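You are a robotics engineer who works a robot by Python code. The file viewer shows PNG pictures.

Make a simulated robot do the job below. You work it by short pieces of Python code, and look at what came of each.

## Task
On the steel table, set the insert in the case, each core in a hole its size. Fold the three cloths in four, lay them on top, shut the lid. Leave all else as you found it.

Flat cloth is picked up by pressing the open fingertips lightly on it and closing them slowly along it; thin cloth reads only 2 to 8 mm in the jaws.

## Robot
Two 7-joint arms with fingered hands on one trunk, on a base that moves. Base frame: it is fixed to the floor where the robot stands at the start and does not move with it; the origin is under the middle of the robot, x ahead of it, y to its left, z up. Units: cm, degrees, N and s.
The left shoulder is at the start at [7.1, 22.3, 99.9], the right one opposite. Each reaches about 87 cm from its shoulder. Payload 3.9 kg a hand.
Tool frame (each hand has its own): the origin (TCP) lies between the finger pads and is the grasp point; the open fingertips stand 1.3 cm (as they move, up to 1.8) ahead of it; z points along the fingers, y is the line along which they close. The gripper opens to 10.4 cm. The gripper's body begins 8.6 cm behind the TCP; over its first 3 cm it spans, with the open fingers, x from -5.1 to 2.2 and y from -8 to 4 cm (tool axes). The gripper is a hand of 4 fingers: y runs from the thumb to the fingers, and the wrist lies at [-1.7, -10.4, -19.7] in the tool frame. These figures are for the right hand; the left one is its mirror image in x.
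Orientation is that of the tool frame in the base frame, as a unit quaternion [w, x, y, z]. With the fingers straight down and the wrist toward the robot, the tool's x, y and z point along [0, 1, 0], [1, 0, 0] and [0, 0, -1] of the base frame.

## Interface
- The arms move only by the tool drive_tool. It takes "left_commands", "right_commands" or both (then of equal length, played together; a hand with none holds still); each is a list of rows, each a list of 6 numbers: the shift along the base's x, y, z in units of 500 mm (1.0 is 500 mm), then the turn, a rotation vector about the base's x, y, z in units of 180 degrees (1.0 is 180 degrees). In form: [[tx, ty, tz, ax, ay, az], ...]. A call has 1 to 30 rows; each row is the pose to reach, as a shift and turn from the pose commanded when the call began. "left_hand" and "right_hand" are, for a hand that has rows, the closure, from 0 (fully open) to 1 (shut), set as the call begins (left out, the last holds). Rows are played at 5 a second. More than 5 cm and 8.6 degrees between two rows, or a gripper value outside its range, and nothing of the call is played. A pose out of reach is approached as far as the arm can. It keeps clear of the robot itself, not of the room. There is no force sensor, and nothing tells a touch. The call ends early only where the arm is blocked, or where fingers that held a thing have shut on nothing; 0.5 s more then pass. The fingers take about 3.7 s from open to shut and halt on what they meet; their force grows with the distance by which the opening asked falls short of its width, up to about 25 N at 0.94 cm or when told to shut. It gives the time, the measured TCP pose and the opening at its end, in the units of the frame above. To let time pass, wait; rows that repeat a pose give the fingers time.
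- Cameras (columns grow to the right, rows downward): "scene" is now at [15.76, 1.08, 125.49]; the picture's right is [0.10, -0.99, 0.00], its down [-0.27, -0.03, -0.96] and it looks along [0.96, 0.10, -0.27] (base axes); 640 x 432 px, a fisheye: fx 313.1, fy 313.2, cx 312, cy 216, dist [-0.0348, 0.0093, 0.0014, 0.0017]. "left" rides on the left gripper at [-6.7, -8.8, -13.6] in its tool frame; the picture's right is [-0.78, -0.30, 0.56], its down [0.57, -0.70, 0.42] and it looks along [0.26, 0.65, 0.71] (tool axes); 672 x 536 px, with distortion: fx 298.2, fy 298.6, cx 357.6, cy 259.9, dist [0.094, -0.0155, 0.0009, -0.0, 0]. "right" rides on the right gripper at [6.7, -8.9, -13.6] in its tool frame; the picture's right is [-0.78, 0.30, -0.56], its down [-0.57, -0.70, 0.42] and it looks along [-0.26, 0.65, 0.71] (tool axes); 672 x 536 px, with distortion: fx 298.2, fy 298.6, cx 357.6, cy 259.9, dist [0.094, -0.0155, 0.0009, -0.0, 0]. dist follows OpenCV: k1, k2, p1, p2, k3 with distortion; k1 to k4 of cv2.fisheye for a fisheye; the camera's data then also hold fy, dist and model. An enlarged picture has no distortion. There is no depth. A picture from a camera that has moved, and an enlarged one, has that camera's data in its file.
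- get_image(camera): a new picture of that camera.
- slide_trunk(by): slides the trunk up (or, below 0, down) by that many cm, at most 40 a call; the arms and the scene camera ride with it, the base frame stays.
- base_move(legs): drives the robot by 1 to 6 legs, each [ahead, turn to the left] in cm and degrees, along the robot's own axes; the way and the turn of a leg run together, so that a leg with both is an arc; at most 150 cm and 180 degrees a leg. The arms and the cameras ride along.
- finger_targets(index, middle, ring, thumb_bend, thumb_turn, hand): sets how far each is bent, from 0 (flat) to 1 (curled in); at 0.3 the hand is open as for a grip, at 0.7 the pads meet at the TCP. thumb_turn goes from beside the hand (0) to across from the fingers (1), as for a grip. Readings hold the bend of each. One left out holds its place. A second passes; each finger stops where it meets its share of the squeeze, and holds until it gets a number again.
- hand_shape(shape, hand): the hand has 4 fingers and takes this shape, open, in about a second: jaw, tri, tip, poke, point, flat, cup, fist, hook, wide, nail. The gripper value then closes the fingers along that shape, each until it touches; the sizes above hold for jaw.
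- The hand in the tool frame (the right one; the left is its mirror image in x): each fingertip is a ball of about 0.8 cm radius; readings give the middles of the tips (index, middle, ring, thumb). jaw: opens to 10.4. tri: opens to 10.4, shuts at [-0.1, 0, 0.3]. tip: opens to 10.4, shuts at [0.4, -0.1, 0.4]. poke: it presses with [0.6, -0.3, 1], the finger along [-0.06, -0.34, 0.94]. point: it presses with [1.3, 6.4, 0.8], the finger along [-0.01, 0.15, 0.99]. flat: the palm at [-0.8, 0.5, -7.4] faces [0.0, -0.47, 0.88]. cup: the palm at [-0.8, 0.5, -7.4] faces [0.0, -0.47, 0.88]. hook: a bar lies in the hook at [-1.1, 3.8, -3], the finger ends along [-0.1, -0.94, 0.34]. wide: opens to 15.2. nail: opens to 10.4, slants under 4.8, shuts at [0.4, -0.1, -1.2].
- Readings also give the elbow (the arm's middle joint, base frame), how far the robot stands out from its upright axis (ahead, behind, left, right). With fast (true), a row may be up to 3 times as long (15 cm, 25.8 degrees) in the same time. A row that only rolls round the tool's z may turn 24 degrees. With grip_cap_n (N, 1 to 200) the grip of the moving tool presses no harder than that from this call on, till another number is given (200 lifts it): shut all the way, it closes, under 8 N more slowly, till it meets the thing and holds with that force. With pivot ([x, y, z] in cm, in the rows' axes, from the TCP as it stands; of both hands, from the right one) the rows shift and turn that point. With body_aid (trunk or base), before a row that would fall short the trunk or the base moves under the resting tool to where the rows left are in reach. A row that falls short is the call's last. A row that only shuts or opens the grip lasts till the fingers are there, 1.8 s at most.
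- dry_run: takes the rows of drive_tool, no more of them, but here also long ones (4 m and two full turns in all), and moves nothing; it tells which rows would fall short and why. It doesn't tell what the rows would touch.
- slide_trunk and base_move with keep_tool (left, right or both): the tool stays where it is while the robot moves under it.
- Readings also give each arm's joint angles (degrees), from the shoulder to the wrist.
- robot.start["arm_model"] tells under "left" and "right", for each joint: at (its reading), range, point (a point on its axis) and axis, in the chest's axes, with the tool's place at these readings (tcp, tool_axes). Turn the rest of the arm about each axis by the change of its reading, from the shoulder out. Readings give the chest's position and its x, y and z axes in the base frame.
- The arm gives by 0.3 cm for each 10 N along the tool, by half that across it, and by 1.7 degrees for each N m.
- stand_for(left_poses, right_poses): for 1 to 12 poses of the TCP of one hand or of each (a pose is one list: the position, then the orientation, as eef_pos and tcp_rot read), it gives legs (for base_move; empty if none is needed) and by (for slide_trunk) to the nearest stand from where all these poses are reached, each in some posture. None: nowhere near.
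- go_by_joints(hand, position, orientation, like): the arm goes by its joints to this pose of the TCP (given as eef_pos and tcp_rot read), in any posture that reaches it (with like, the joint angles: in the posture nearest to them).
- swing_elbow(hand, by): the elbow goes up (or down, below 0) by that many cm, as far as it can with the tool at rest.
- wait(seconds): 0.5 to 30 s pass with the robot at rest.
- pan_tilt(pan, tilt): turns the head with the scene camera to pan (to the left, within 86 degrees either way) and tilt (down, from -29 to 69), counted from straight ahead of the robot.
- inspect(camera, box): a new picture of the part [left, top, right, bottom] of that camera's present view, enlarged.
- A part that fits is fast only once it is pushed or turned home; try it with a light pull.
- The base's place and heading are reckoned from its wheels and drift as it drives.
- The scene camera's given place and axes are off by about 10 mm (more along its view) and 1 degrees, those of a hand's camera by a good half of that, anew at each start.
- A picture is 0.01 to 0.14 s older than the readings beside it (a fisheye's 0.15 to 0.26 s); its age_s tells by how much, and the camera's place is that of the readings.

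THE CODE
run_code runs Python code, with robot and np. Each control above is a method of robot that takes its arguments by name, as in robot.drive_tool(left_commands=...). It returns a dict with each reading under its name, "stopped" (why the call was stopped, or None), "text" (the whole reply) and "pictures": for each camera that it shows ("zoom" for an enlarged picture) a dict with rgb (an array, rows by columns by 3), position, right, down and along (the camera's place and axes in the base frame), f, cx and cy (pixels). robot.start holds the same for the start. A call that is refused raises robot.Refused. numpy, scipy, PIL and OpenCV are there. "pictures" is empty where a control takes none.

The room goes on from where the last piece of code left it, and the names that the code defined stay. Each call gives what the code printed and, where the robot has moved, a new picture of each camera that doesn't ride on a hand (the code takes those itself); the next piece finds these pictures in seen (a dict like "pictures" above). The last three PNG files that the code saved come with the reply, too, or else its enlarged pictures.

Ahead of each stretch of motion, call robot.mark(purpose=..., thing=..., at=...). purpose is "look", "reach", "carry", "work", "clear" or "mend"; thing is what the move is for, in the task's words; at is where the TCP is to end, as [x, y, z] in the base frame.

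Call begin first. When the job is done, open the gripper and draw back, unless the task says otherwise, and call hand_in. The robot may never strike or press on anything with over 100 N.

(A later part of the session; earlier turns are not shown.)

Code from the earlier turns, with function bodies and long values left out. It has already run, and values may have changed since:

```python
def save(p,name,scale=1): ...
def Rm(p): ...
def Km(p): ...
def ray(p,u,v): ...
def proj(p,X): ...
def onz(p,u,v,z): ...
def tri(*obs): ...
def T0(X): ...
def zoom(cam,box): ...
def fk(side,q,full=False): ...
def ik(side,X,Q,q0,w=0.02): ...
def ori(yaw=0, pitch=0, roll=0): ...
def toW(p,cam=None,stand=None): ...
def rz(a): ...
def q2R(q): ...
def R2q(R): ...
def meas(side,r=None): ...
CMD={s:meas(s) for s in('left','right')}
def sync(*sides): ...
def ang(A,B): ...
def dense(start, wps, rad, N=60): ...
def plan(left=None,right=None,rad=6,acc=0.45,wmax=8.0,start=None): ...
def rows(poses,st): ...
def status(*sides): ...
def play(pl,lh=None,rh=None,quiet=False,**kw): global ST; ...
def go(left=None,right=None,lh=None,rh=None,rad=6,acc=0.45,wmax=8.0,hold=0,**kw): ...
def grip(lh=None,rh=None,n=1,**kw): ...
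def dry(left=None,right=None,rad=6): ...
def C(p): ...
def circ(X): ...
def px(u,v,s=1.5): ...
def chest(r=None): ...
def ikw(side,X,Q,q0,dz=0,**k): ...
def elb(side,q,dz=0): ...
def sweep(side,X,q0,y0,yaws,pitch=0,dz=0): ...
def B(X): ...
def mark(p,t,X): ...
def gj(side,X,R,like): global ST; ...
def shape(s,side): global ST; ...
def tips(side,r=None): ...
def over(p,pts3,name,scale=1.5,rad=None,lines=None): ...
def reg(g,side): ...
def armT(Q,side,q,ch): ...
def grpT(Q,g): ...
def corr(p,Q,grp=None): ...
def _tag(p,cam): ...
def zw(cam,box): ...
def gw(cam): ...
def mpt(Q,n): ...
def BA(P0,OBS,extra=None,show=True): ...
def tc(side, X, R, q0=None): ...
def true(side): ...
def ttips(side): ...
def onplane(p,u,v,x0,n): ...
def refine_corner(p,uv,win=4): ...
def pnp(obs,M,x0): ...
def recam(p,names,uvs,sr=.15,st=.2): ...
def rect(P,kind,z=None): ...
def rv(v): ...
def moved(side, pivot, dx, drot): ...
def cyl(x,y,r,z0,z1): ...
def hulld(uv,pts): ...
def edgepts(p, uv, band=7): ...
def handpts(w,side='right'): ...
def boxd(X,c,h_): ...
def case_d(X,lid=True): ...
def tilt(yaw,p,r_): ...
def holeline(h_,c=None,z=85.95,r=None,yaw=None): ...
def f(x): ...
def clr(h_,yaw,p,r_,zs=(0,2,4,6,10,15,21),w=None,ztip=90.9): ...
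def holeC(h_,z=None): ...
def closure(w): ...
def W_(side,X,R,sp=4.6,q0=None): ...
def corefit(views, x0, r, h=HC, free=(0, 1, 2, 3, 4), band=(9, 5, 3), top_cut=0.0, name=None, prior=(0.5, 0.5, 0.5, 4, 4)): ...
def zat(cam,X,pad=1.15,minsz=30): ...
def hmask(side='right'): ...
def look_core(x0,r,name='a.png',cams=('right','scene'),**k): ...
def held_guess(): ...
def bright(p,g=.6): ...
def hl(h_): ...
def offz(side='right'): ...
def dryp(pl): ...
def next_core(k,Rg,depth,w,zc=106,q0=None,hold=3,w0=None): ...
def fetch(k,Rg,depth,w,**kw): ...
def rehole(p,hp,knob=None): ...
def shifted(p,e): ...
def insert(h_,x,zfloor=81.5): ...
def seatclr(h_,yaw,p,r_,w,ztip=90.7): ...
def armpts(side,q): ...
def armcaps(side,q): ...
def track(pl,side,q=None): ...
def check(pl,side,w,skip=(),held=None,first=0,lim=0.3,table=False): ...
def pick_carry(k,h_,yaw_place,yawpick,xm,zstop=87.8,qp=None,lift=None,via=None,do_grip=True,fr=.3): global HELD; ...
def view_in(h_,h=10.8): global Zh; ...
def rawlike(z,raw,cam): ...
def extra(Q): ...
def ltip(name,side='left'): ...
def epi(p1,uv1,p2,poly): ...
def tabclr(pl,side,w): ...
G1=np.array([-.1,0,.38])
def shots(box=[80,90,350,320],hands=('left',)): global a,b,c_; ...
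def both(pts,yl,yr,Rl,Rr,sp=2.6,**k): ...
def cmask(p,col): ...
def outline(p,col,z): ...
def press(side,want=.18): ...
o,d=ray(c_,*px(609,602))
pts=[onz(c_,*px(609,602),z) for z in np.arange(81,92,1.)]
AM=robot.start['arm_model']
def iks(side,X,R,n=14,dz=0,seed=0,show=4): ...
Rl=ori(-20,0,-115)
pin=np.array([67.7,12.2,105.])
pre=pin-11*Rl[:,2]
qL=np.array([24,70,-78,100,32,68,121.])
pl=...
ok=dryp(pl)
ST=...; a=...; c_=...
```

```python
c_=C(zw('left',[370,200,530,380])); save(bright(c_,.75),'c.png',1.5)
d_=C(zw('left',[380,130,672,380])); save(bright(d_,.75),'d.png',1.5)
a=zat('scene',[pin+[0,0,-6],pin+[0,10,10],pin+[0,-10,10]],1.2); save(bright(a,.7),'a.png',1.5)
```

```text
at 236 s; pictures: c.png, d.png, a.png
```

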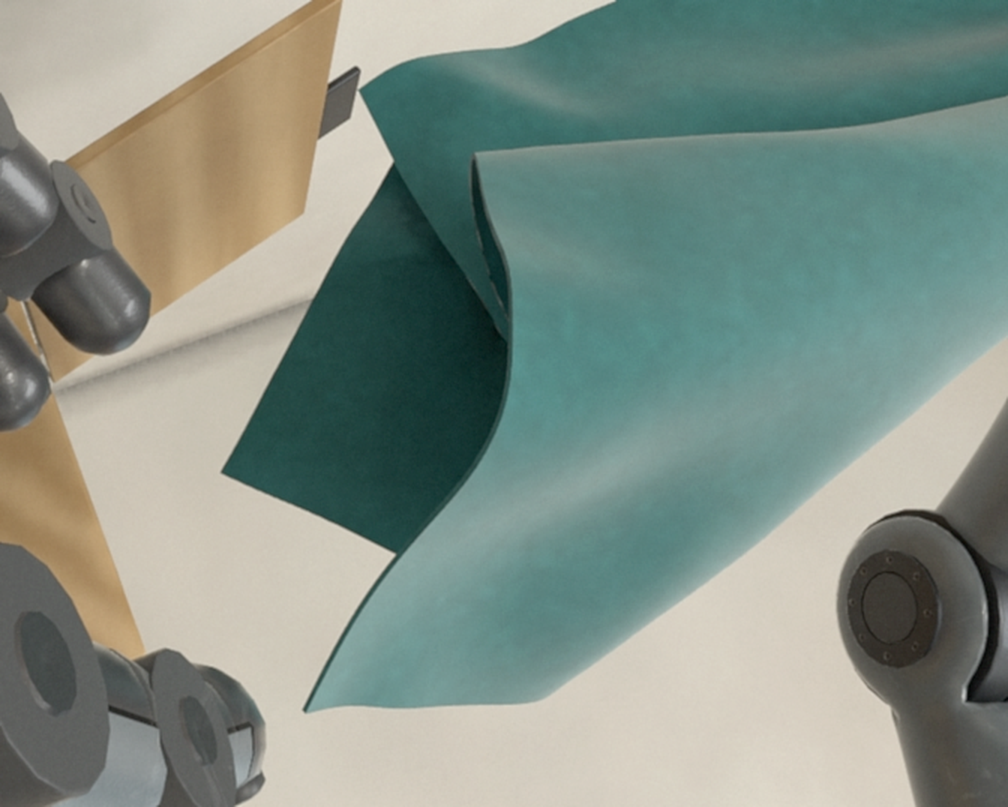

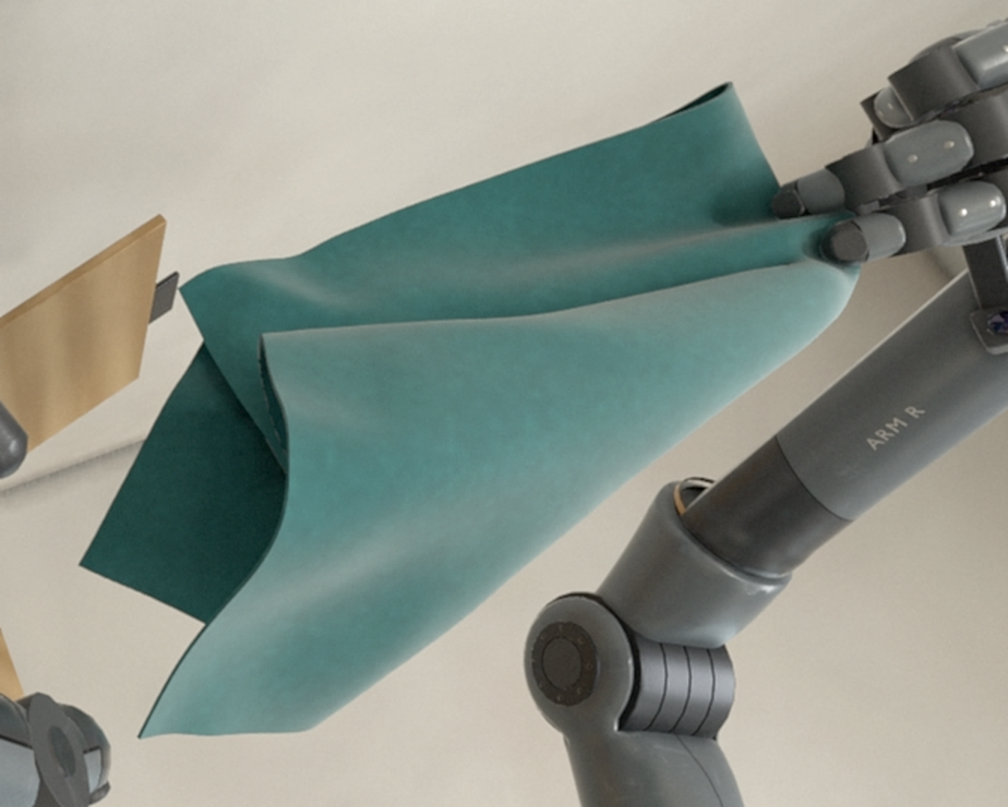

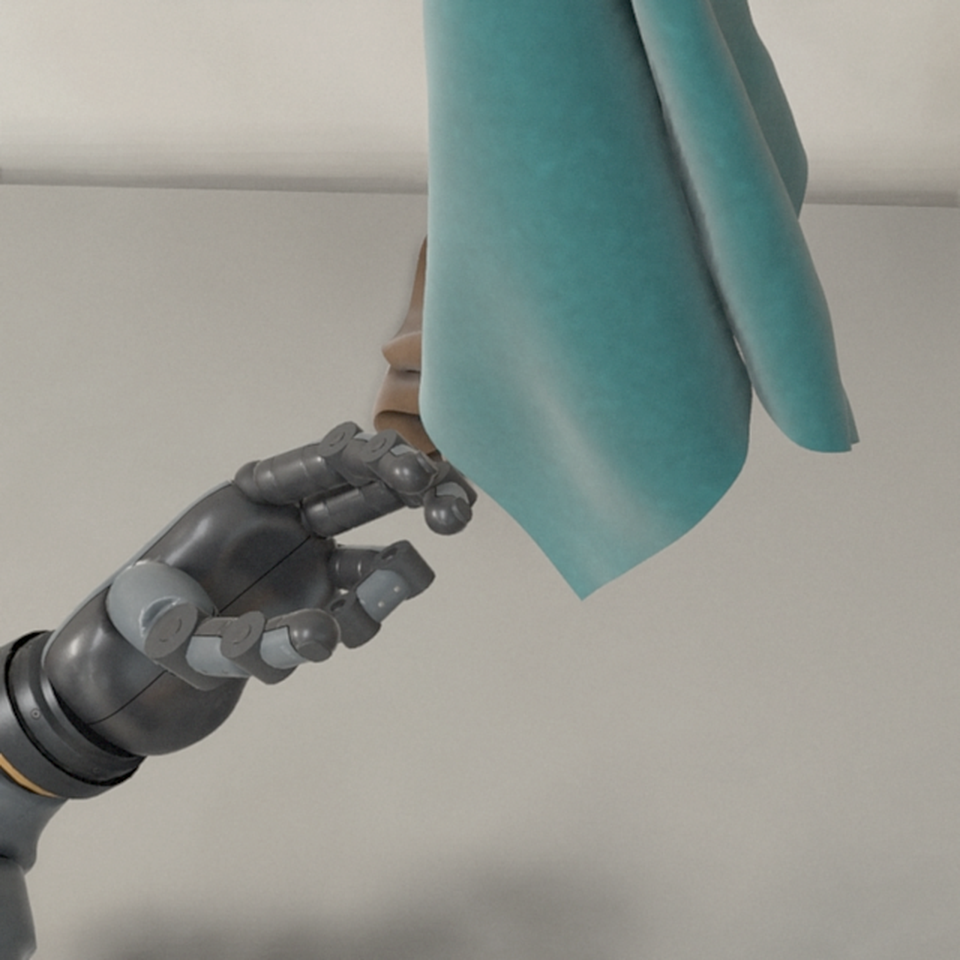

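```python
K,e=tri((c_,*px(305,712)),(a,*px(583,600))); print(K,e)
E1=[epi(c_,uv,a,[(583,600),(550,560),(520,522),(480,485),(440,452),(422,415)]) for uv in [(340,640),(370,590),(400,552),(450,500),(490,440)]]
E2=[epi(c_,uv,a,[(583,600),(630,570),(690,530),(735,485),(750,430)]) for uv in [(370,707),(440,707),(500,704),(540,699)]]
for x,e in E1+E2: print(x.round(1),round(e,2),round(np.linalg.norm(x-K),1))
print(true('right')[0])
```

```text
[ 67.91  13.05 102.64] [0.05, 0.05]
[ 68.9  14.2 103.7] 0.02 1.8
[ 69.5  14.9 104.4] 0.0 3.0
[ 69.8  15.5 105.1] 0.02 3.9
[ 70.3  16.4 106.1] 0.0 5.3
[ 70.8  17.3 106.9] 0.02 6.7
[ 67.6  11.8 104. ] 0.0 1.9
[ 67.2  10.6 105.5] 0.0 3.8
[ 66.8   9.5 106.9] 0.0 5.6
[ 66.6   8.6 107.9] 0.0 7.0
[ 75.01  10.02 131.06]
at 236 s; pictures: none, as the robot has not moved
```

```python
def un(v): v=np.array(v,float); return v/np.linalg.norm(v)
def flap(K,etop,eside,side,back=0):
    # pose for a flat pinch of corner K: etop = edge that leads to the other hand, eside = edge that will hang down
    etop=un(etop); eside=un(eside); n=un(np.cross(etop,eside))*(1 if side=='left' else -1)
    es=un(np.cross(n,etop))*(1 if side=='left' else -1)
    z=un(es*np.cos(np.radians(back))-etop*np.sin(np.radians(back))); R=np.c_[np.cross(n,z),n,z]
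    return K+1.9*(etop+es),R
pin,Rl=flap(K,E1[2][0]-K,E2[1][0]-K,'left',back=8)
print(pin,Rl.round(2)); X=pin-Rl@(G1*[-1,1,1])
pl=plan(left=[W_('left',X-5.5*Rl[:,2],Rl,2.5),W_('left',X,Rl,1.5)],rad=2.5)
tabclr(pl,'left',5); ok=dryp(pl)
if ok:
    mark('reach','teal cloth: corner',X)
    play(pl)
    a=zat('scene',[pin+[0,0,-6],pin+[0,8,8],pin+[0,-8,8]],1.2); save(bright(a,.7),'a.png',1.5)
    c_=C(zw('left',[290,220,490,420])); save(bright(c_,.75),'c.png',1.5)
```

```text
[ 68.49  13.05 105.26] [[-0.45  0.85 -0.25]
 [-0.53 -0.48 -0.7 ]
 [-0.72 -0.19  0.67]]
left table: hand 4.0 arm 3.9
9 rows: every row is in reach
rows 9 t 238.2 chest z 124.76
left at [ 68.83  13.33 105.05] off [ 0.05 -0.03 -0.  ] rot off [-0.2   0.25  0.14] w 4.84 q [  46   73 -102  110   49   73  130] elb [ 47.  47. 119.]
at 238 s; pictures: scene, a.png, c.png
```

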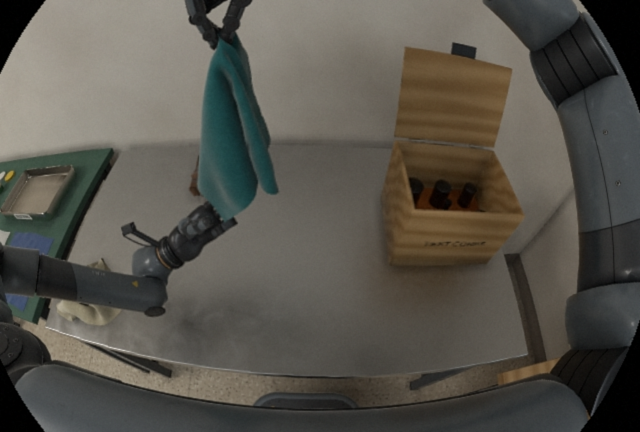

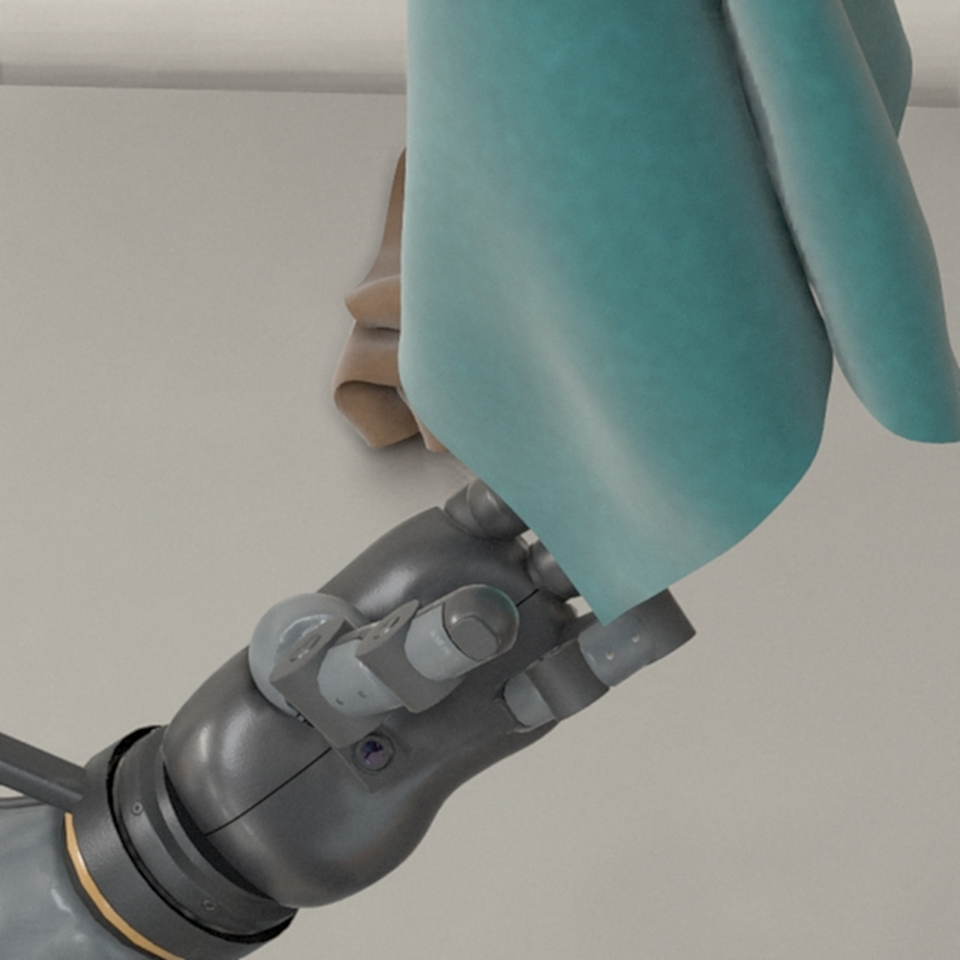

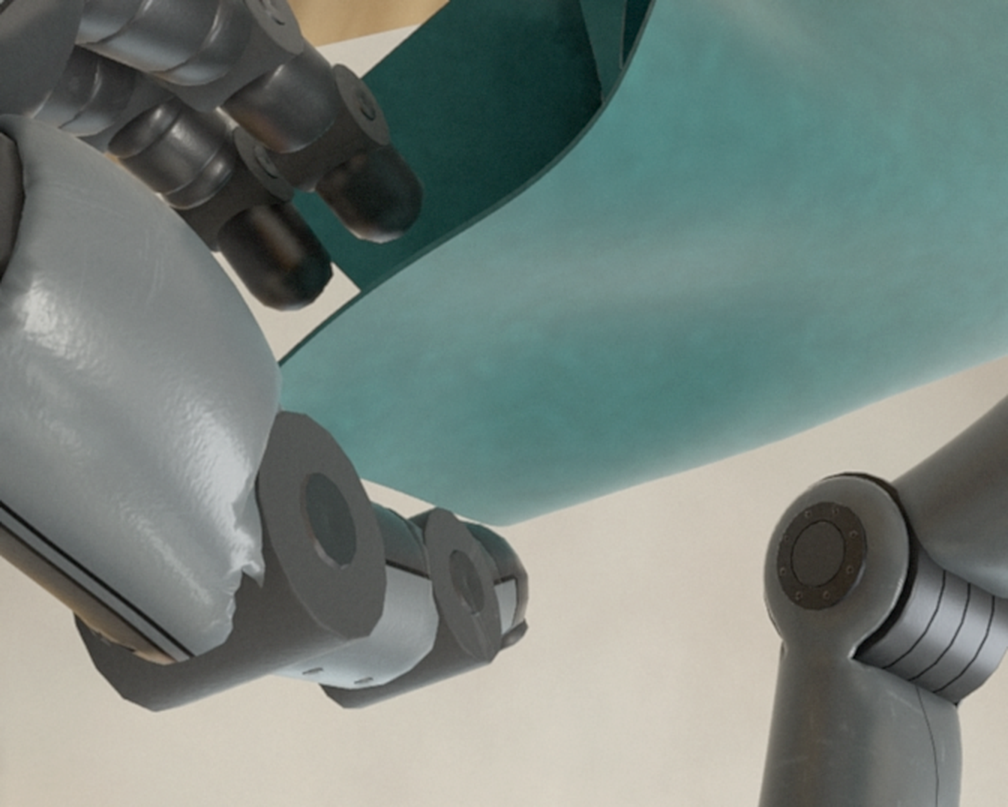

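```python
grip(lh=1,n=3)
c_=C(zw('left',[290,220,490,420])); save(bright(c_,.75),'c.png',1.5)
a=zat('scene',[pin+[0,0,-6],pin+[0,8,8],pin+[0,-8,8]],1.2); save(bright(a,.7),'a.png',1.5)
Lw=[([70,20,111],ori(-22,0,-95)),([72,22,121],ori(-15,0,-45)),([72,21,128],ori(-10,0,0))]
Rw=[([74,3,126],ori(90)),([73,-1.5,118],ori(65)),([72,2,113],ori(40))]
pl=plan(left=[W_('left',*w) for w in Lw],right=[W_('right',*w) for w in Rw],rad=8)
print([round(float(np.linalg.norm(l[0]-r[0])),1) for l,r in zip(pl['left'],pl['right'])])
print(track(pl,'left')[-1].round(),track(pl,'right')[-1].round()); dryp(pl)
def hh(pl,wl=0,wr=0):
    Xl,rl=handpts(wl,'left'); Xr,rr=handpts(wr,'right'); n=len(next(iter(pl.values()))); L=pl.get('left',[CMD['left']]*n); R_=pl.get('right',[CMD['right']]*n)
    ql=track({'left':L},'left'); qr=track({'right':R_},'right'); out=[]
    for (x,R),(y,Q),q1,q2 in zip(L,R_,ql,qr):
        A1,r1=armcaps('left',q1); A2,r2=armcaps('right',q2)
        Y1=np.r_[Xl@R.T+x,A1]; Y2=np.r_[Xr@Q.T+y,A2]
        out.append((np.linalg.norm(Y1[:,None]-Y2[None],axis=2)-np.r_[rl,r1][:,None]-np.r_[rr,r2][None]).min())
    print('hand-hand %.1f at row %d'%(min(out),int(np.argmin(out)))); return min(out)
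hh(pl); check(pl,'right',0)
```

```text
rows 3 t 240.9 chest z 124.76
left at [ 68.83  13.35 105.03] off [ 0.05 -0.02 -0.02] rot off [-0.2   0.25  0.14] w 0.0 q [  46   73 -102  110   49   74  130] elb [ 47.  47. 119.]
[26.0, 24.9, 23.7, 22.8, 22.1, 21.6, 21.3, 21.2, 21.2, 21.4, 21.7, 22.1, 22.6, 23.0, 23.4, 23.6, 23.8, 24.3, 24.7, 24.8]
[ 21. 147. -11. 116. -26.  44. 172.] [ 77.  60. -63. 136.  66. -70.  56.]
20 rows: left hand would fall short: row 18, 19, 20 (row 18: joint 2, 7 at its end (1 is at the shoulder); short by 1.0 cm and 6.0 degrees; another posture of the arm reaches the last pose; with body_aid the robot looks for a place from which the rows are in reach)
hand-hand 14.8 at row 17
least clearance (23.16, 15, 'case', 69, 119)
at 242 s; pictures: scene, c.png, a.png
```

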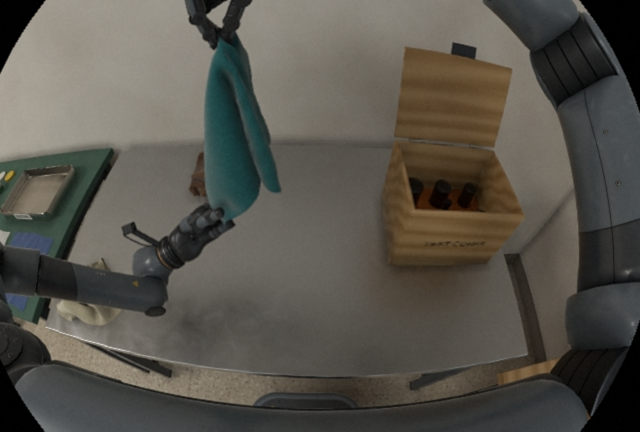

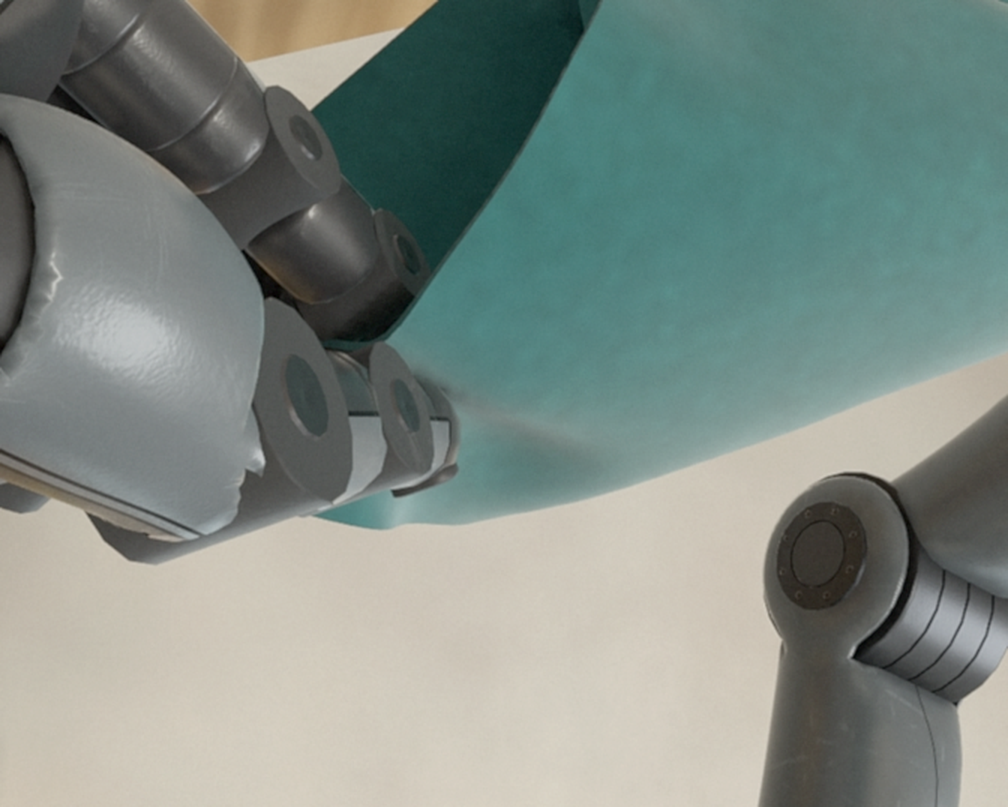

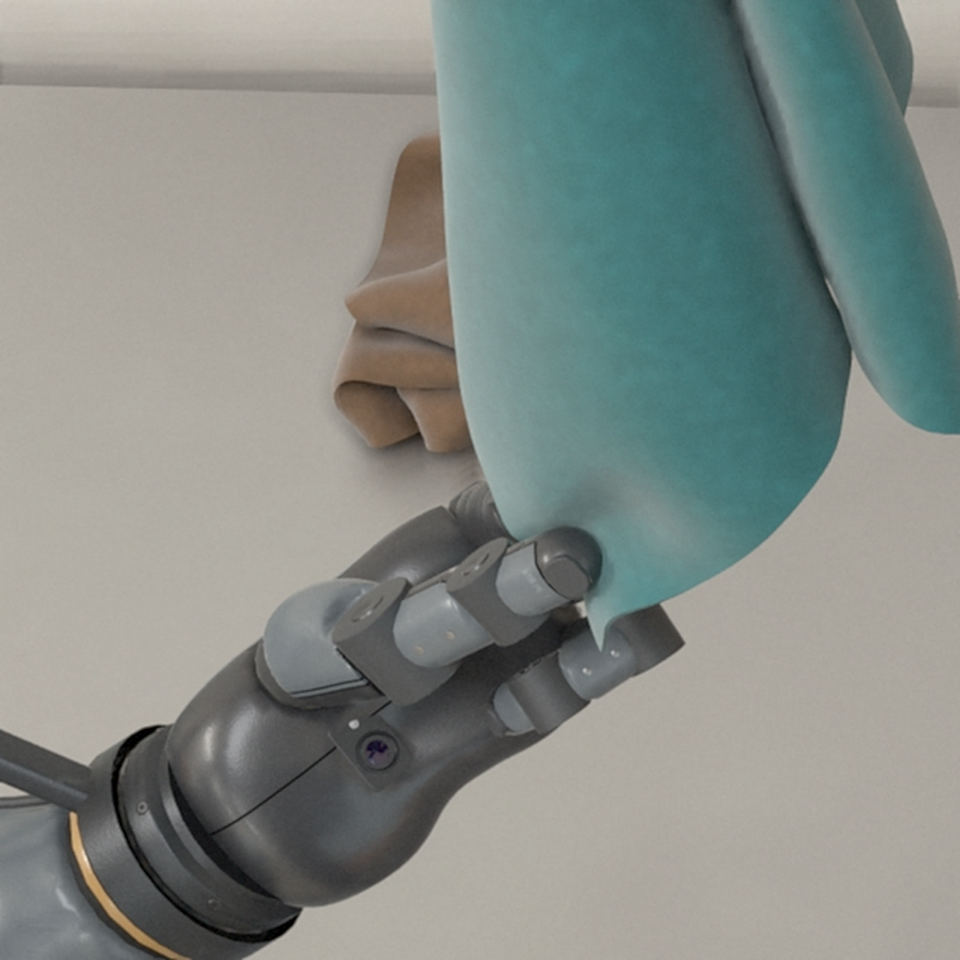

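```python
def dryw(**ws):
    r=robot.dry_run(**{s+'_commands':rows([(np.array(x,float),R) for x,R in w],CMD[s]) for s,w in ws.items()}); return r['text'].split('\n')[0][:230]
for nm,Lw in {
 'a':[([70,20,111],ori(-22,0,-95)),([72,22,119],ori(-15,0,-50)),([74,21,124],ori(-10,0,-20))],
 'b':[([70,20,111],ori(-22,0,-95)),([74,20,119],ori(-20,0,-45)),([78,18,126],ori(-25,0,0))],
 'c':[([70,20,111],ori(-22,0,-95)),([74,20,119],ori(-15,15,-45)),([78,20,126],ori(-10,30,0))],
 'd':[([70,20,106],ori(-22,0,-80)),([72,20,106],ori(-15,10,-25)),([74,20,112],ori(-10,20,0)),([76,20,126],ori(-10,15,0))],
 'e':[([70,20,107],ori(-22,0,-80)),([72,20,110],ori(-15,25,-25)),([74,20,117],ori(-10,35,0)),([76,20,127],ori(-10,20,0))],
 }.items():
    pl=plan(left=[(np.array(x,float),R,4.6) for x,R in Lw],rad=8); print(nm); dryp(pl)
    qs=track(pl,'left'); print('  ',[q[4:].round().astype(int).tolist() for q in qs[::3]],qs[-1].round())
    ext=Lw+[([78,24,119],ori(0)),([81,24,117],ori(0)),([60,24,97],ori(0)),([78,24,83],ori(0,-20))]
    print('   ext:',dryw(left=ext))
```

```text
a
17 rows: every row is in reach
   [[43, 70, 133], [33, 64, 132], [24, 56, 132], [17, 46, 138], [4, 38, 150], [-16, 37, 171]] [ 14. 141. -15. 117. -16.  37. 172.]
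   ext: left hand would fall short: row 4, 5, 6, 7 (row 4: joint 2, 7 at its end (1 is at the shoulder); short by 4.6 cm and 16.0 degrees; another posture of the arm reaches the last pose; with body_aid the robot looks for a place from wh
b
19 rows: left hand would fall short: row 15, 16, 17, 18, 19 (row 15: joint 3, 7 at its end (1 is at the shoulder); short by 0.5 cm and 3.0 degrees; another posture of the arm reaches the last pose; with body_aid the robot looks for a place from which the rows are in reach)
   [[44, 70, 133], [32, 64, 132], [22, 56, 132], [3, 46, 146], [-30, 46, 171], [-41, 47, 172], [-46, 49, 172]] [ 156.   84. -147.  103.  -46.   49.  172.]
   ext: left hand would fall short: row 3, 4, 5, 6, 7 (row 3: joint 3, 7 at its end (1 is at the shoulder); short by 4.8 cm and 27.0 degrees; another posture of the arm reaches the last pose; with body_aid the robot looks for a place from
c
20 rows: every row is in reach
   [[44, 70, 133], [32, 64, 132], [25, 55, 129], [24, 41, 124], [15, 25, 124], [-3, 8, 141], [35, -19, 105]] [ 25. 139. -18. 144.  34. -20. 106.]
   ext: left hand would fall short: row 6, 7 (row 6: joint 1, 4 at its end (1 is at the shoulder); short by 15.8 cm and 0.0 degrees; another posture of the arm reaches the last pose; with body_aid the robot looks for a place from which th
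d
23 rows: left hand would fall short: row 19, 20, 21, 22, 23 (row 19: joint 2, 4 at its end (1 is at the shoulder); short by 0.5 cm and 1.0 degrees; another posture of the arm reaches the last pose; with body_aid the robot looks for a place from which the rows are in reach)
   [[44, 70, 133], [31, 63, 132], [21, 55, 127], [12, 41, 124], [8, 21, 120], [-9, 0, 132], [-7, -18, 145], [83, -46, 62]] [ 12. 117.  14. 140.  84. -51.  60.]
   ext: left hand would fall short: row 4, 5, 7, 8 (row 4: joint 2, 4 at its end (1 is at the shoulder); short by 14.2 cm and 6.0 degrees; another posture of the arm reaches the last pose; with body_aid the robot looks for a place from wh
e
23 rows: left hand would fall short: row 18, 19, 20, 21, 22, 23 (row 18: joint 4 at its end (1 is at the shoulder); short by 0.6 cm and 2.0 degrees; another posture of the arm reaches the last pose; with body_aid the robot looks for a place from which the rows are in reach)
   [[43, 69, 134], [32, 63, 132], [21, 55, 128], [17, 41, 120], [44, 23, 84], [-10, 1, 108], [-40, -24, 172], [81, -20, 74]] [ 34. 121.  -9. 144.  79. -44.  65.]
   ext: left hand would fall short: row 3, 4, 5, 7, 8 (row 3: joint 1, 4 at its end (1 is at the shoulder); short by 3.3 cm and 14.0 degrees; another posture of the arm reaches the last pose; with body_aid the robot looks for a place from
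at 242 s; pictures: scene
```

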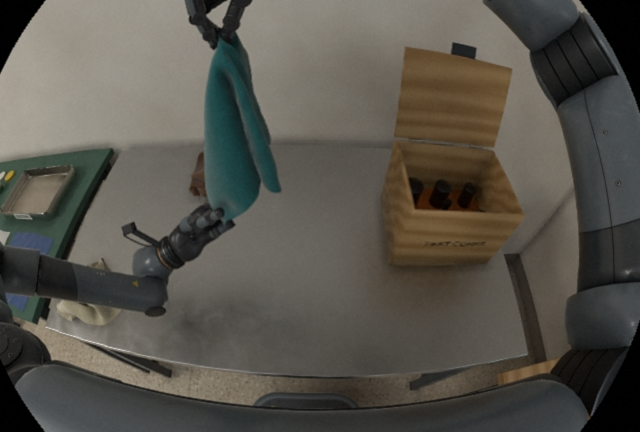

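```python
Lw=[([71,20,111],ori(-22,0,-95)),([77,20,119],ori(-15,18,-45)),([83,20,127],ori(-5,32,0))]
Rw=[([75,3,126],ori(90)),([78,-1.5,118],ori(65)),([81,2,113],ori(40))]
pl=plan(left=[W_('left',*w) for w in Lw],right=[W_('right',*w) for w in Rw],rad=8)
print([round(float(np.linalg.norm(l[0]-r[0])),1) for l,r in zip(pl['left'],pl['right'])])
qs=track(pl,'left'); print([q[4:].round().astype(int).tolist() for q in qs[::2]],qs[-1].round())
ok=dryp(pl); check(pl,'right',0)
if ok and hh(pl)>4:
    mark('work','teal cloth: hang it from its corner',[83,20,127])
    play(pl)
    shots([120,0,340,260],hands=('left',))
```

```text
[26.0, 24.9, 23.6, 22.7, 22.1, 21.6, 21.2, 20.9, 20.7, 20.6, 20.5, 20.6, 20.8, 21.0, 21.2, 21.5, 21.8, 22.3, 22.9, 23.4, 23.6]
[[43, 70, 133], [36, 65, 134], [30, 62, 132], [26, 56, 130], [22, 47, 127], [17, 37, 126], [21, 27, 119], [15, 13, 124], [23, -2, 119], [45, -31, 92], [43, -41, 90]] [-18. 122.  29. 134.  43. -41.  90.]
21 rows: every row is in reach
least clearance (22.35, 13, 'case', 132, 119)
hand-hand 11.0 at row 20
rows 21 t 247.5 chest z 124.85
left at [ 83.06  20.15 127.03] off [-0.02  0.03 -0.05] rot off [ 0.02 -0.   -0.1 ] w 0.0 q [  5 143  -1 134  30 -24 117] elb [ 35.  40. 148.]
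right at [ 80.58   1.87 112.33] off [-0.08  0.07 -0.02] rot off [-0.05  0.01  0.39] w 0.0 q [ 92  58 -79 118  75 -56  46] elb [ 58. -38. 133.]
at 248 s; pictures: scene, a.png, c.png
```

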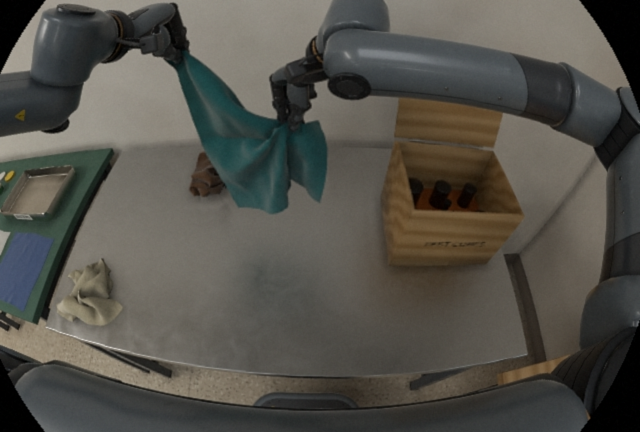

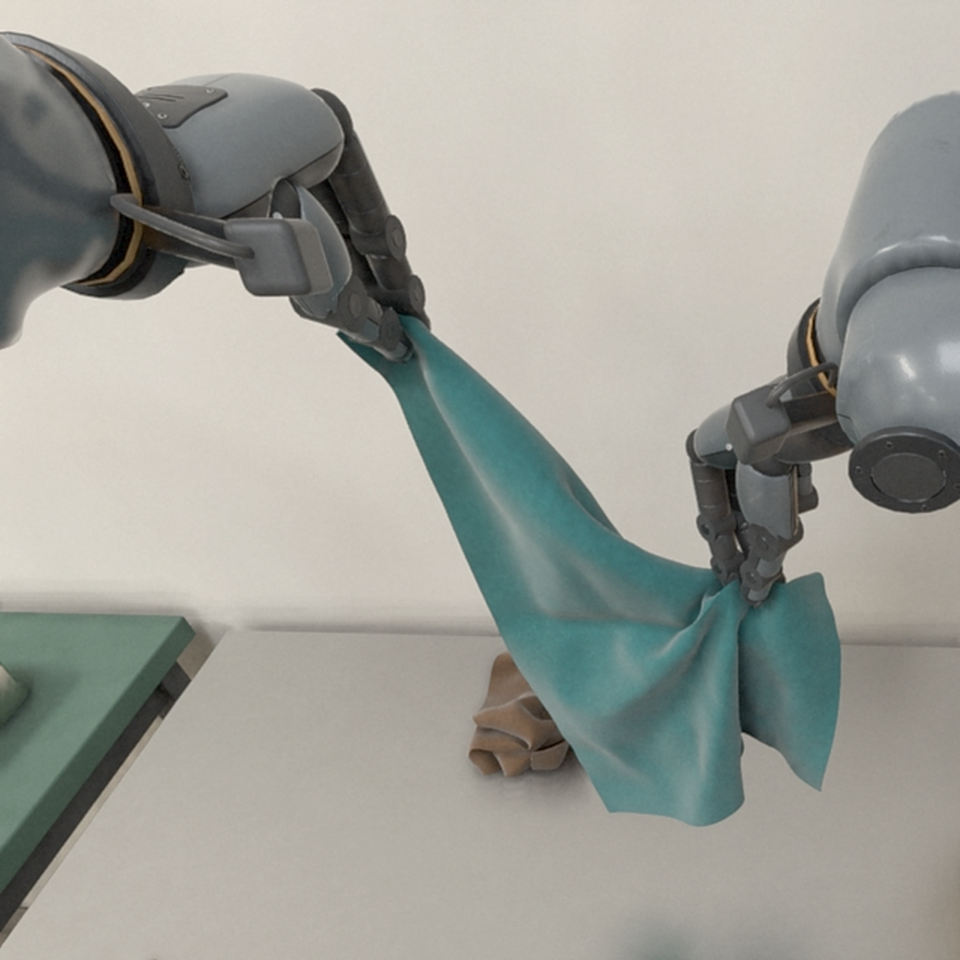

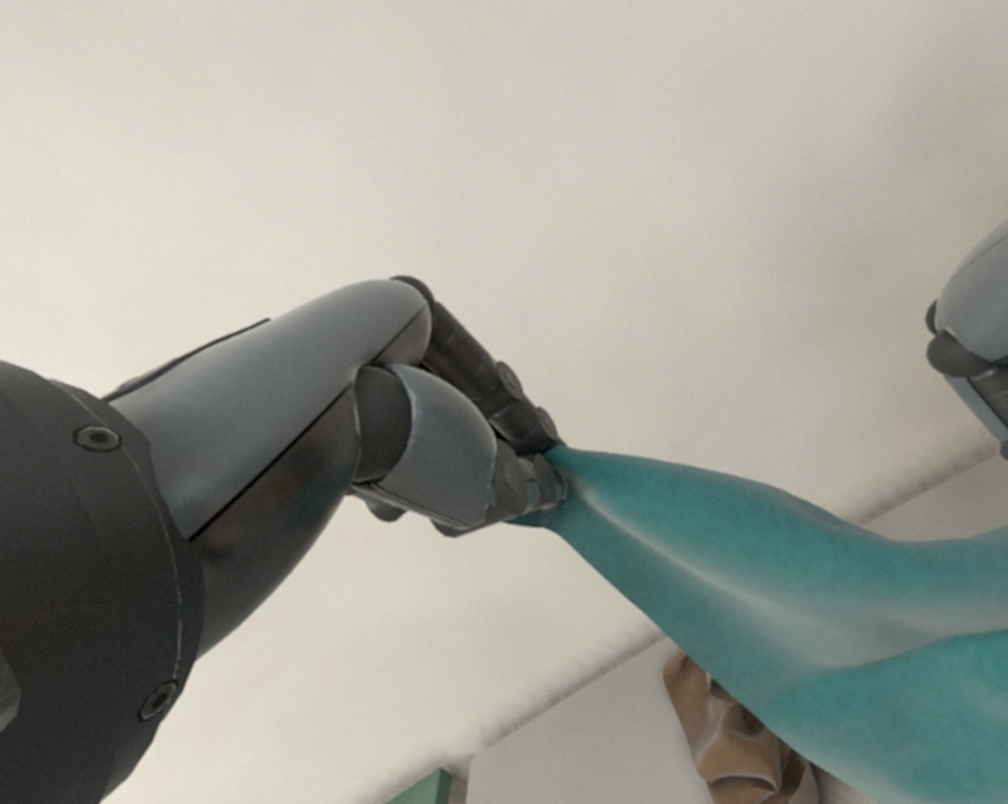

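```python
mark('clear','teal cloth: right hand lets go',[78,-3,108])
grip(rh=closure(3.8),n=2)
pl=plan(right=[W_('right',[80,-1,114],ori(25,0,15)),W_('right',[77,-3,108],ori(-10,0,50))]); check(pl,'right',3.8,lim=3)
if dryp(pl):
    play(pl)
    ST=robot.swing_elbow(hand='left',by=-20); print(ST['stopped']); status('left')
    shots([120,0,340,300],hands=('right',))
```

```text
rows 2 t 249.6 chest z 124.85
right at [ 80.59   1.85 112.35] off [-0.07  0.05  0.  ] rot off [-0.05  0.01  0.39] w 3.83 q [ 92  58 -79 118  75 -56  46] elb [ 58. -38. 133.]
least clearance (11.15, 11, 'case', 91, 119)
12 rows: every row is in reach
rows 12 t 253.9 chest z 124.89
right at [ 76.68  -3.07 107.5 ] off [-0.02 -0.03  0.02] rot off [0.01 0.   0.39] w 3.83 q [ 48  77 -68 138  16 -39 132] elb [ 47. -48. 122.]
None
left at [ 83.1   20.14 127.11] off [0.02 0.02 0.03] rot off [-0.09  0.07 -0.24] w 0.0 q [-47 118  58 132  42 -45  84] elb [ 38.  47. 138.]
at 257 s; pictures: scene, a.png, b.png
```

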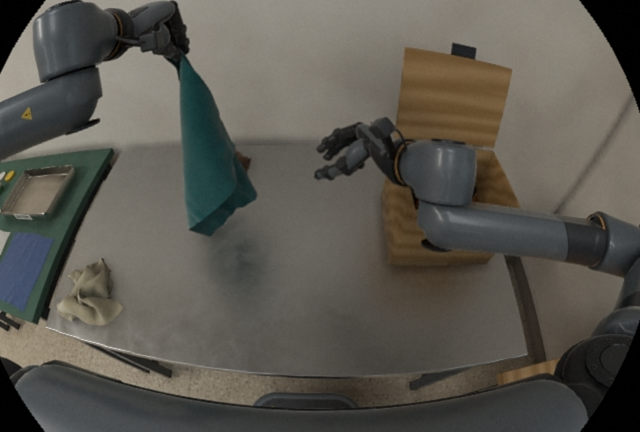

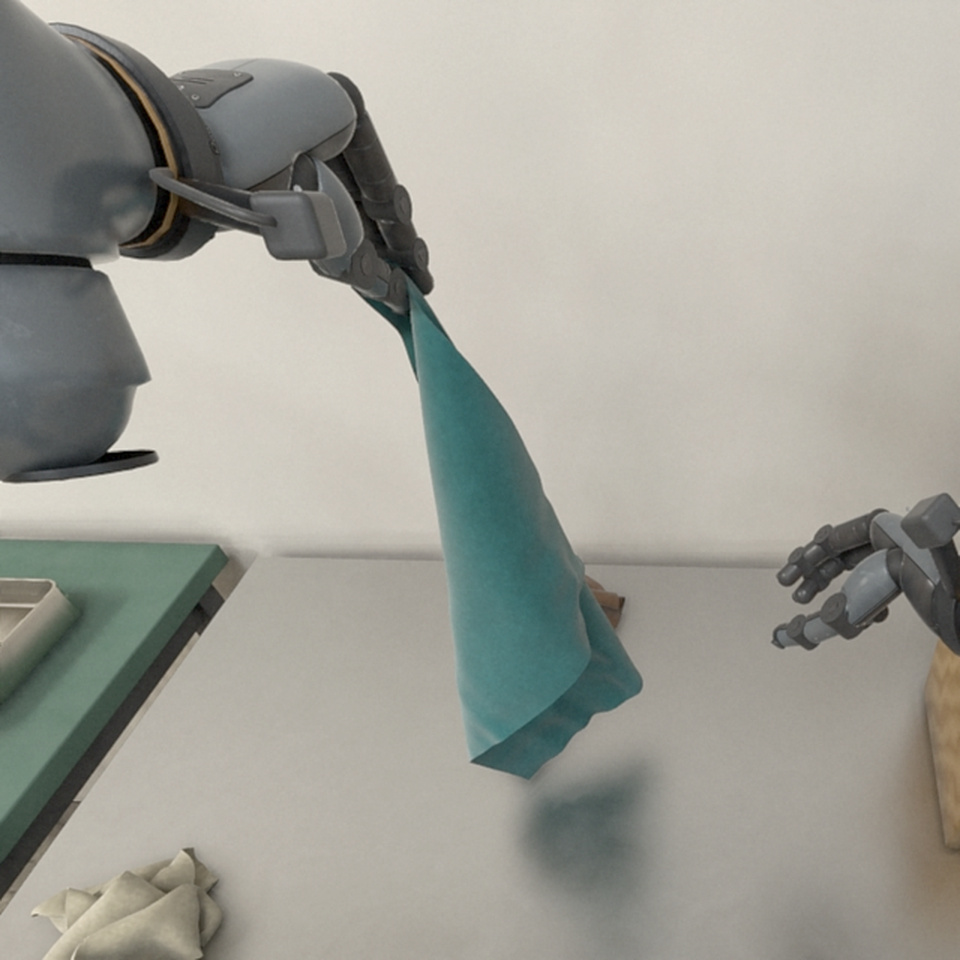

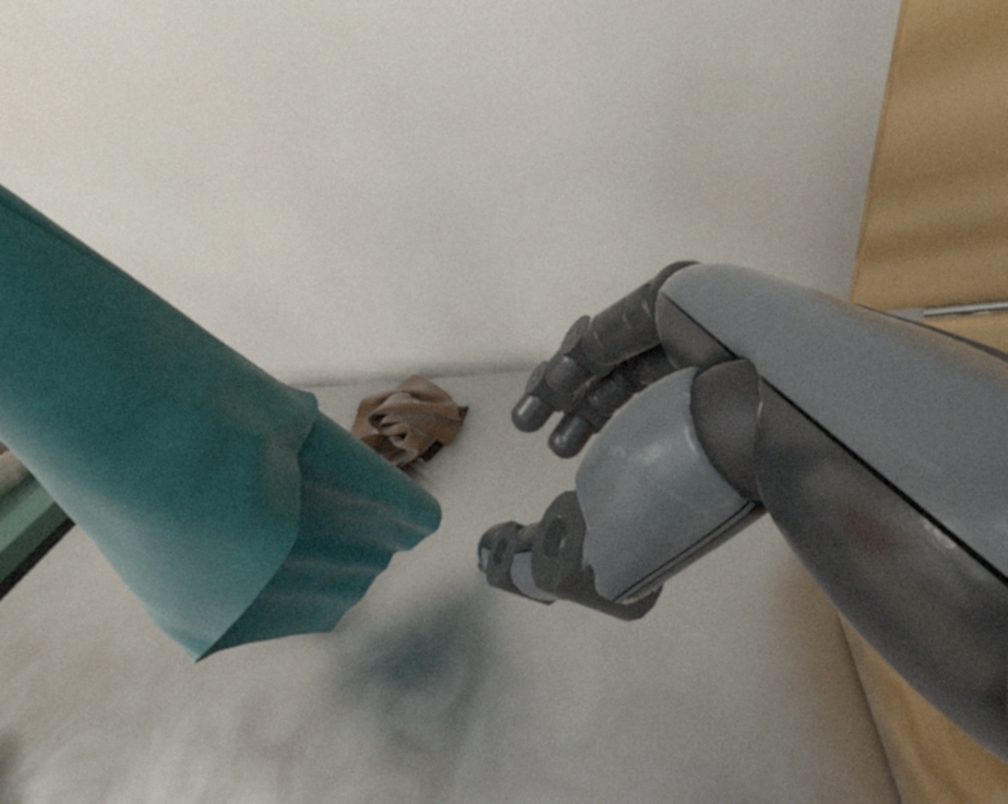

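```python
a=C(zw('scene',[165,120,285,240])); save(bright(a,.7),'a.png',1.5)
b=C(zw('right',[90,200,330,450])); save(bright(b,.7),'b.png',1.5)
c_=C(gw('left')); save(bright(c_,.7),'c.png',1.5)
print(dryw(left=[([81,24,122],ori(0,10)),([81,24,117],ori(0)),([72,24,105],ori(0)),([60,24,97],ori(0)),([70,24,92],ori(0,-10)),([78,24,83],ori(0,-20))]))
print(dryw(right=[([81,12,100],ori(-19,0,55)),([81,2,112],ori(0,0,25)),([81,0,117],ori(0)),([72,0,105],ori(0)),([60,0,97],ori(0)),([70,0,92],ori(0,-10)),([78,0,83],ori(0,-20))]))
```

```text
left hand would fall short: row 4, 5, 6 (row 4: joint 1, 4 at its end (1 is at the shoulder); short by 13.3 cm and 0.0 degrees; another posture of the arm reaches the last pose; with body_aid the robot looks for a place from which
every row is in reach
at 257 s; pictures: scene, a.png, b.png, c.png
```

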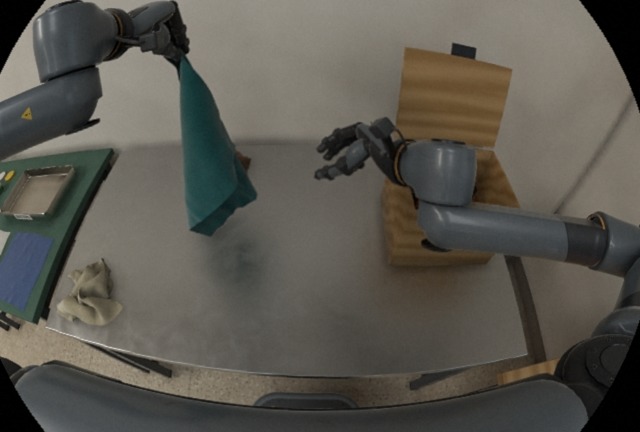

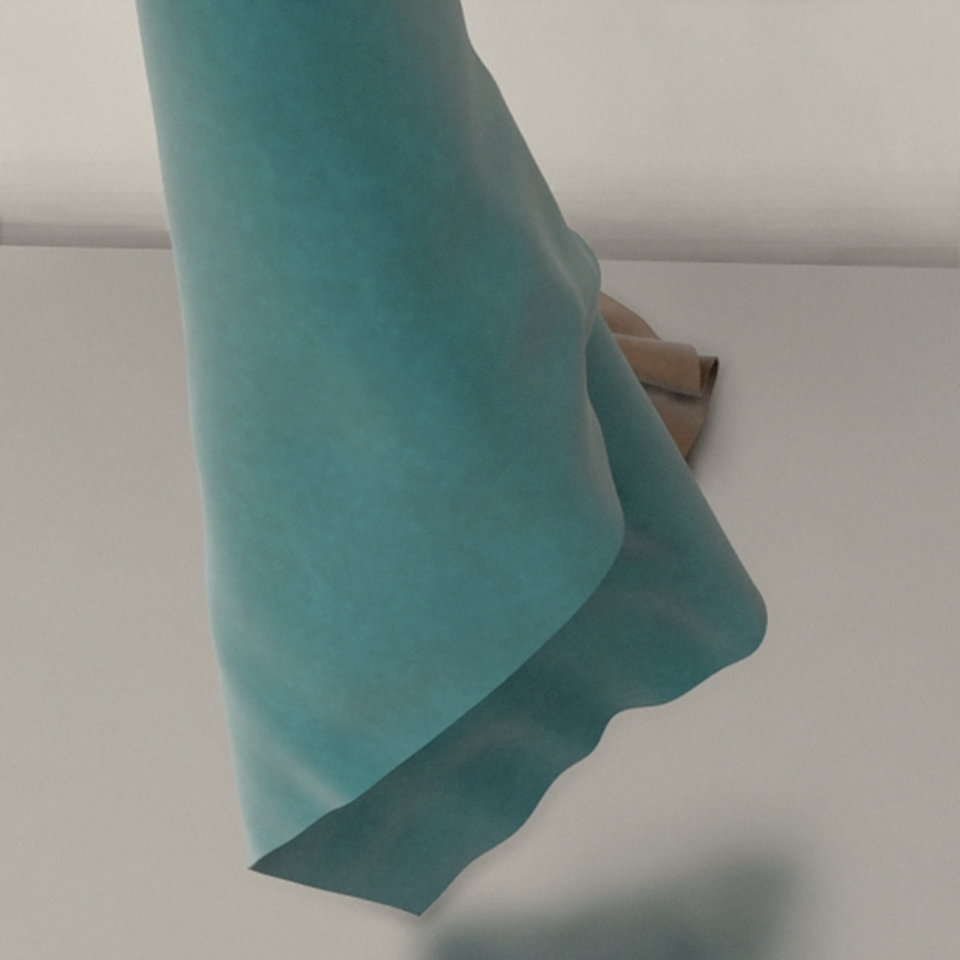

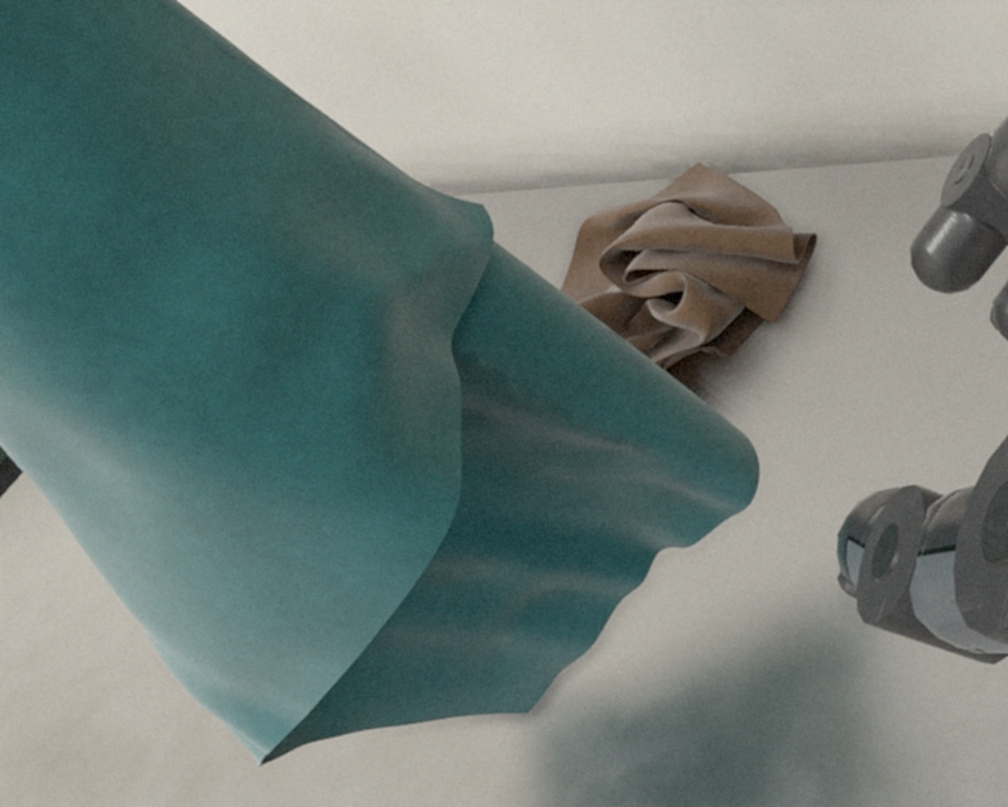

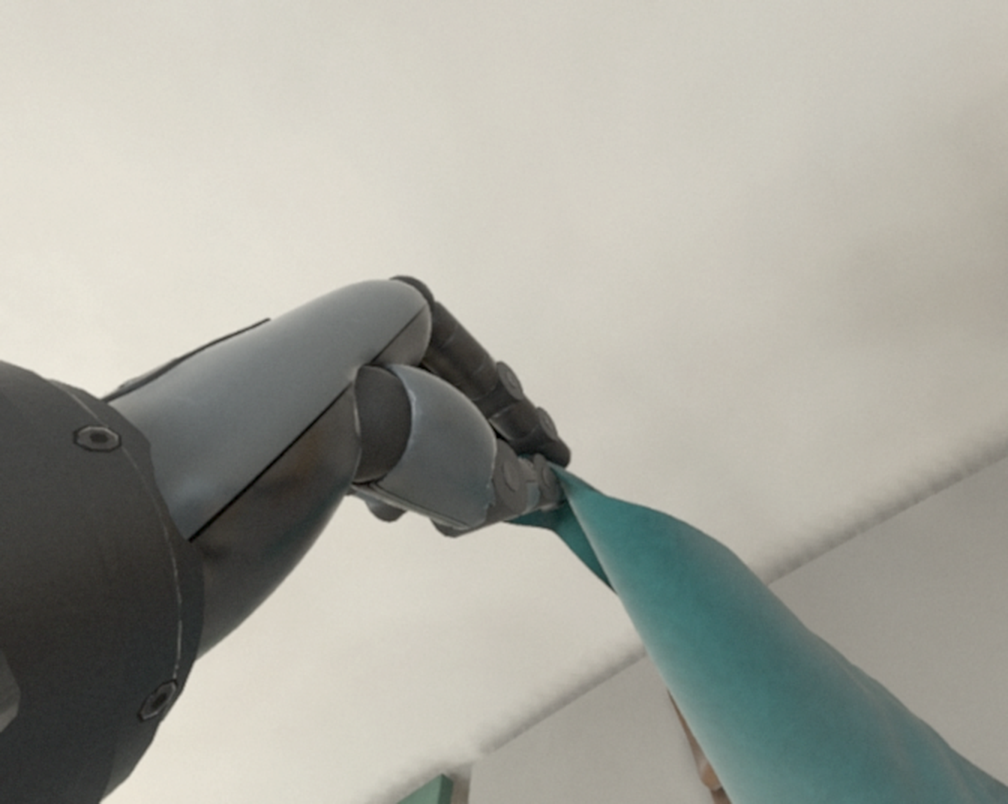

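```python
TL=true('left')[0]
for nm,u1,u2 in [('flute',(250,868),(262,763)),('C',(420,915),(530,712)),('B?',(580,235),(485,205))]:
    X,e=tri((a,*px(*u1)),(b,*px(*u2))); print(nm,X.round(1),e,np.linalg.norm(X-TL).round(1))
poly=[(570,228),(598,262),(600,300),(585,345),(588,400),(610,460),(624,530),(600,590),(500,690),(350,800),(250,868)]
for uv in [(485,205),(492,240),(470,300),(453,350),(461,420),(458,500),(430,565),(350,670)]:
    X,e=epi(b,uv,a,poly); print(uv,X.round(1),round(e,2),np.linalg.norm(X-TL).round(1))
poly=[(600,315),(765,610),(755,650),(670,705),(615,715),(595,755),(520,830),(420,915)]
for uv in [(755,460),(745,510),(690,545),(655,560),(600,640)]:
    X,e=epi(b,uv,a,poly); print(uv,X.round(1),round(e,2),np.linalg.norm(X-TL).round(1))
iks('left',[80,20,128],ori(-30,0,0),n=8)
```

```text
flute [74.5 25.3 91. ] [0.09, 0.09] 37.4
C [80.  24.3 80. ] [0.01, 0.01] 47.2
B? [ 87.4  15.1 103.9] [0.01, 0.01] 23.9
(485, 205) [ 87.5  15.3 103.8] 0.0 24.0
(492, 240) [ 86.2  14.5 103.5] 0.0 24.3
(470, 300) [ 84.3  14.6 102.9] 0.02 24.7
(453, 350) [ 82.6  14.4 102.7] 0.0 25.0
(461, 420) [ 80.8  13.7 101.7] 0.02 26.1
(458, 500) [ 78.8  13.1 101. ] 0.0 27.2
(430, 565) [ 77.3  13.6 100.3] 0.0 28.0
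(350, 670) [75.3 16.8 97.8] 0.0 30.3
(755, 460) [87.7 12.2 88.3] 0.14 39.7
(745, 510) [85.7 12.2 87.8] 0.0 40.0
(690, 545) [81.7 11.  92.7] 0.0 35.5
(655, 560) [79.9 10.3 95.3] 0.0 33.3
(600, 640) [82.2 20.1 82.8] 0.0 44.2
    left margin 26 [ 82.  89. -49. 118. 102. -73.  24.] elb [ 46.  47. 135.] wr [ 72.  27. 148.]
    left margin 15 [-33. 132.  59. 108. 122. -57.  14.] elb [ 41.  43. 143.] wr [ 72.  27. 148.]
    left margin 7 [-22. 138.  30.  93. -36.  52. 165.] elb [ 41.  41. 146.] wr [ 72.  27. 148.]
    left margin 6 [148. -17. 128.  96. -87. -88. -71.] elb [ 49.   1. 144.] wr [ 72.  27. 148.]
at 257 s; pictures: none, as the robot has not moved
```

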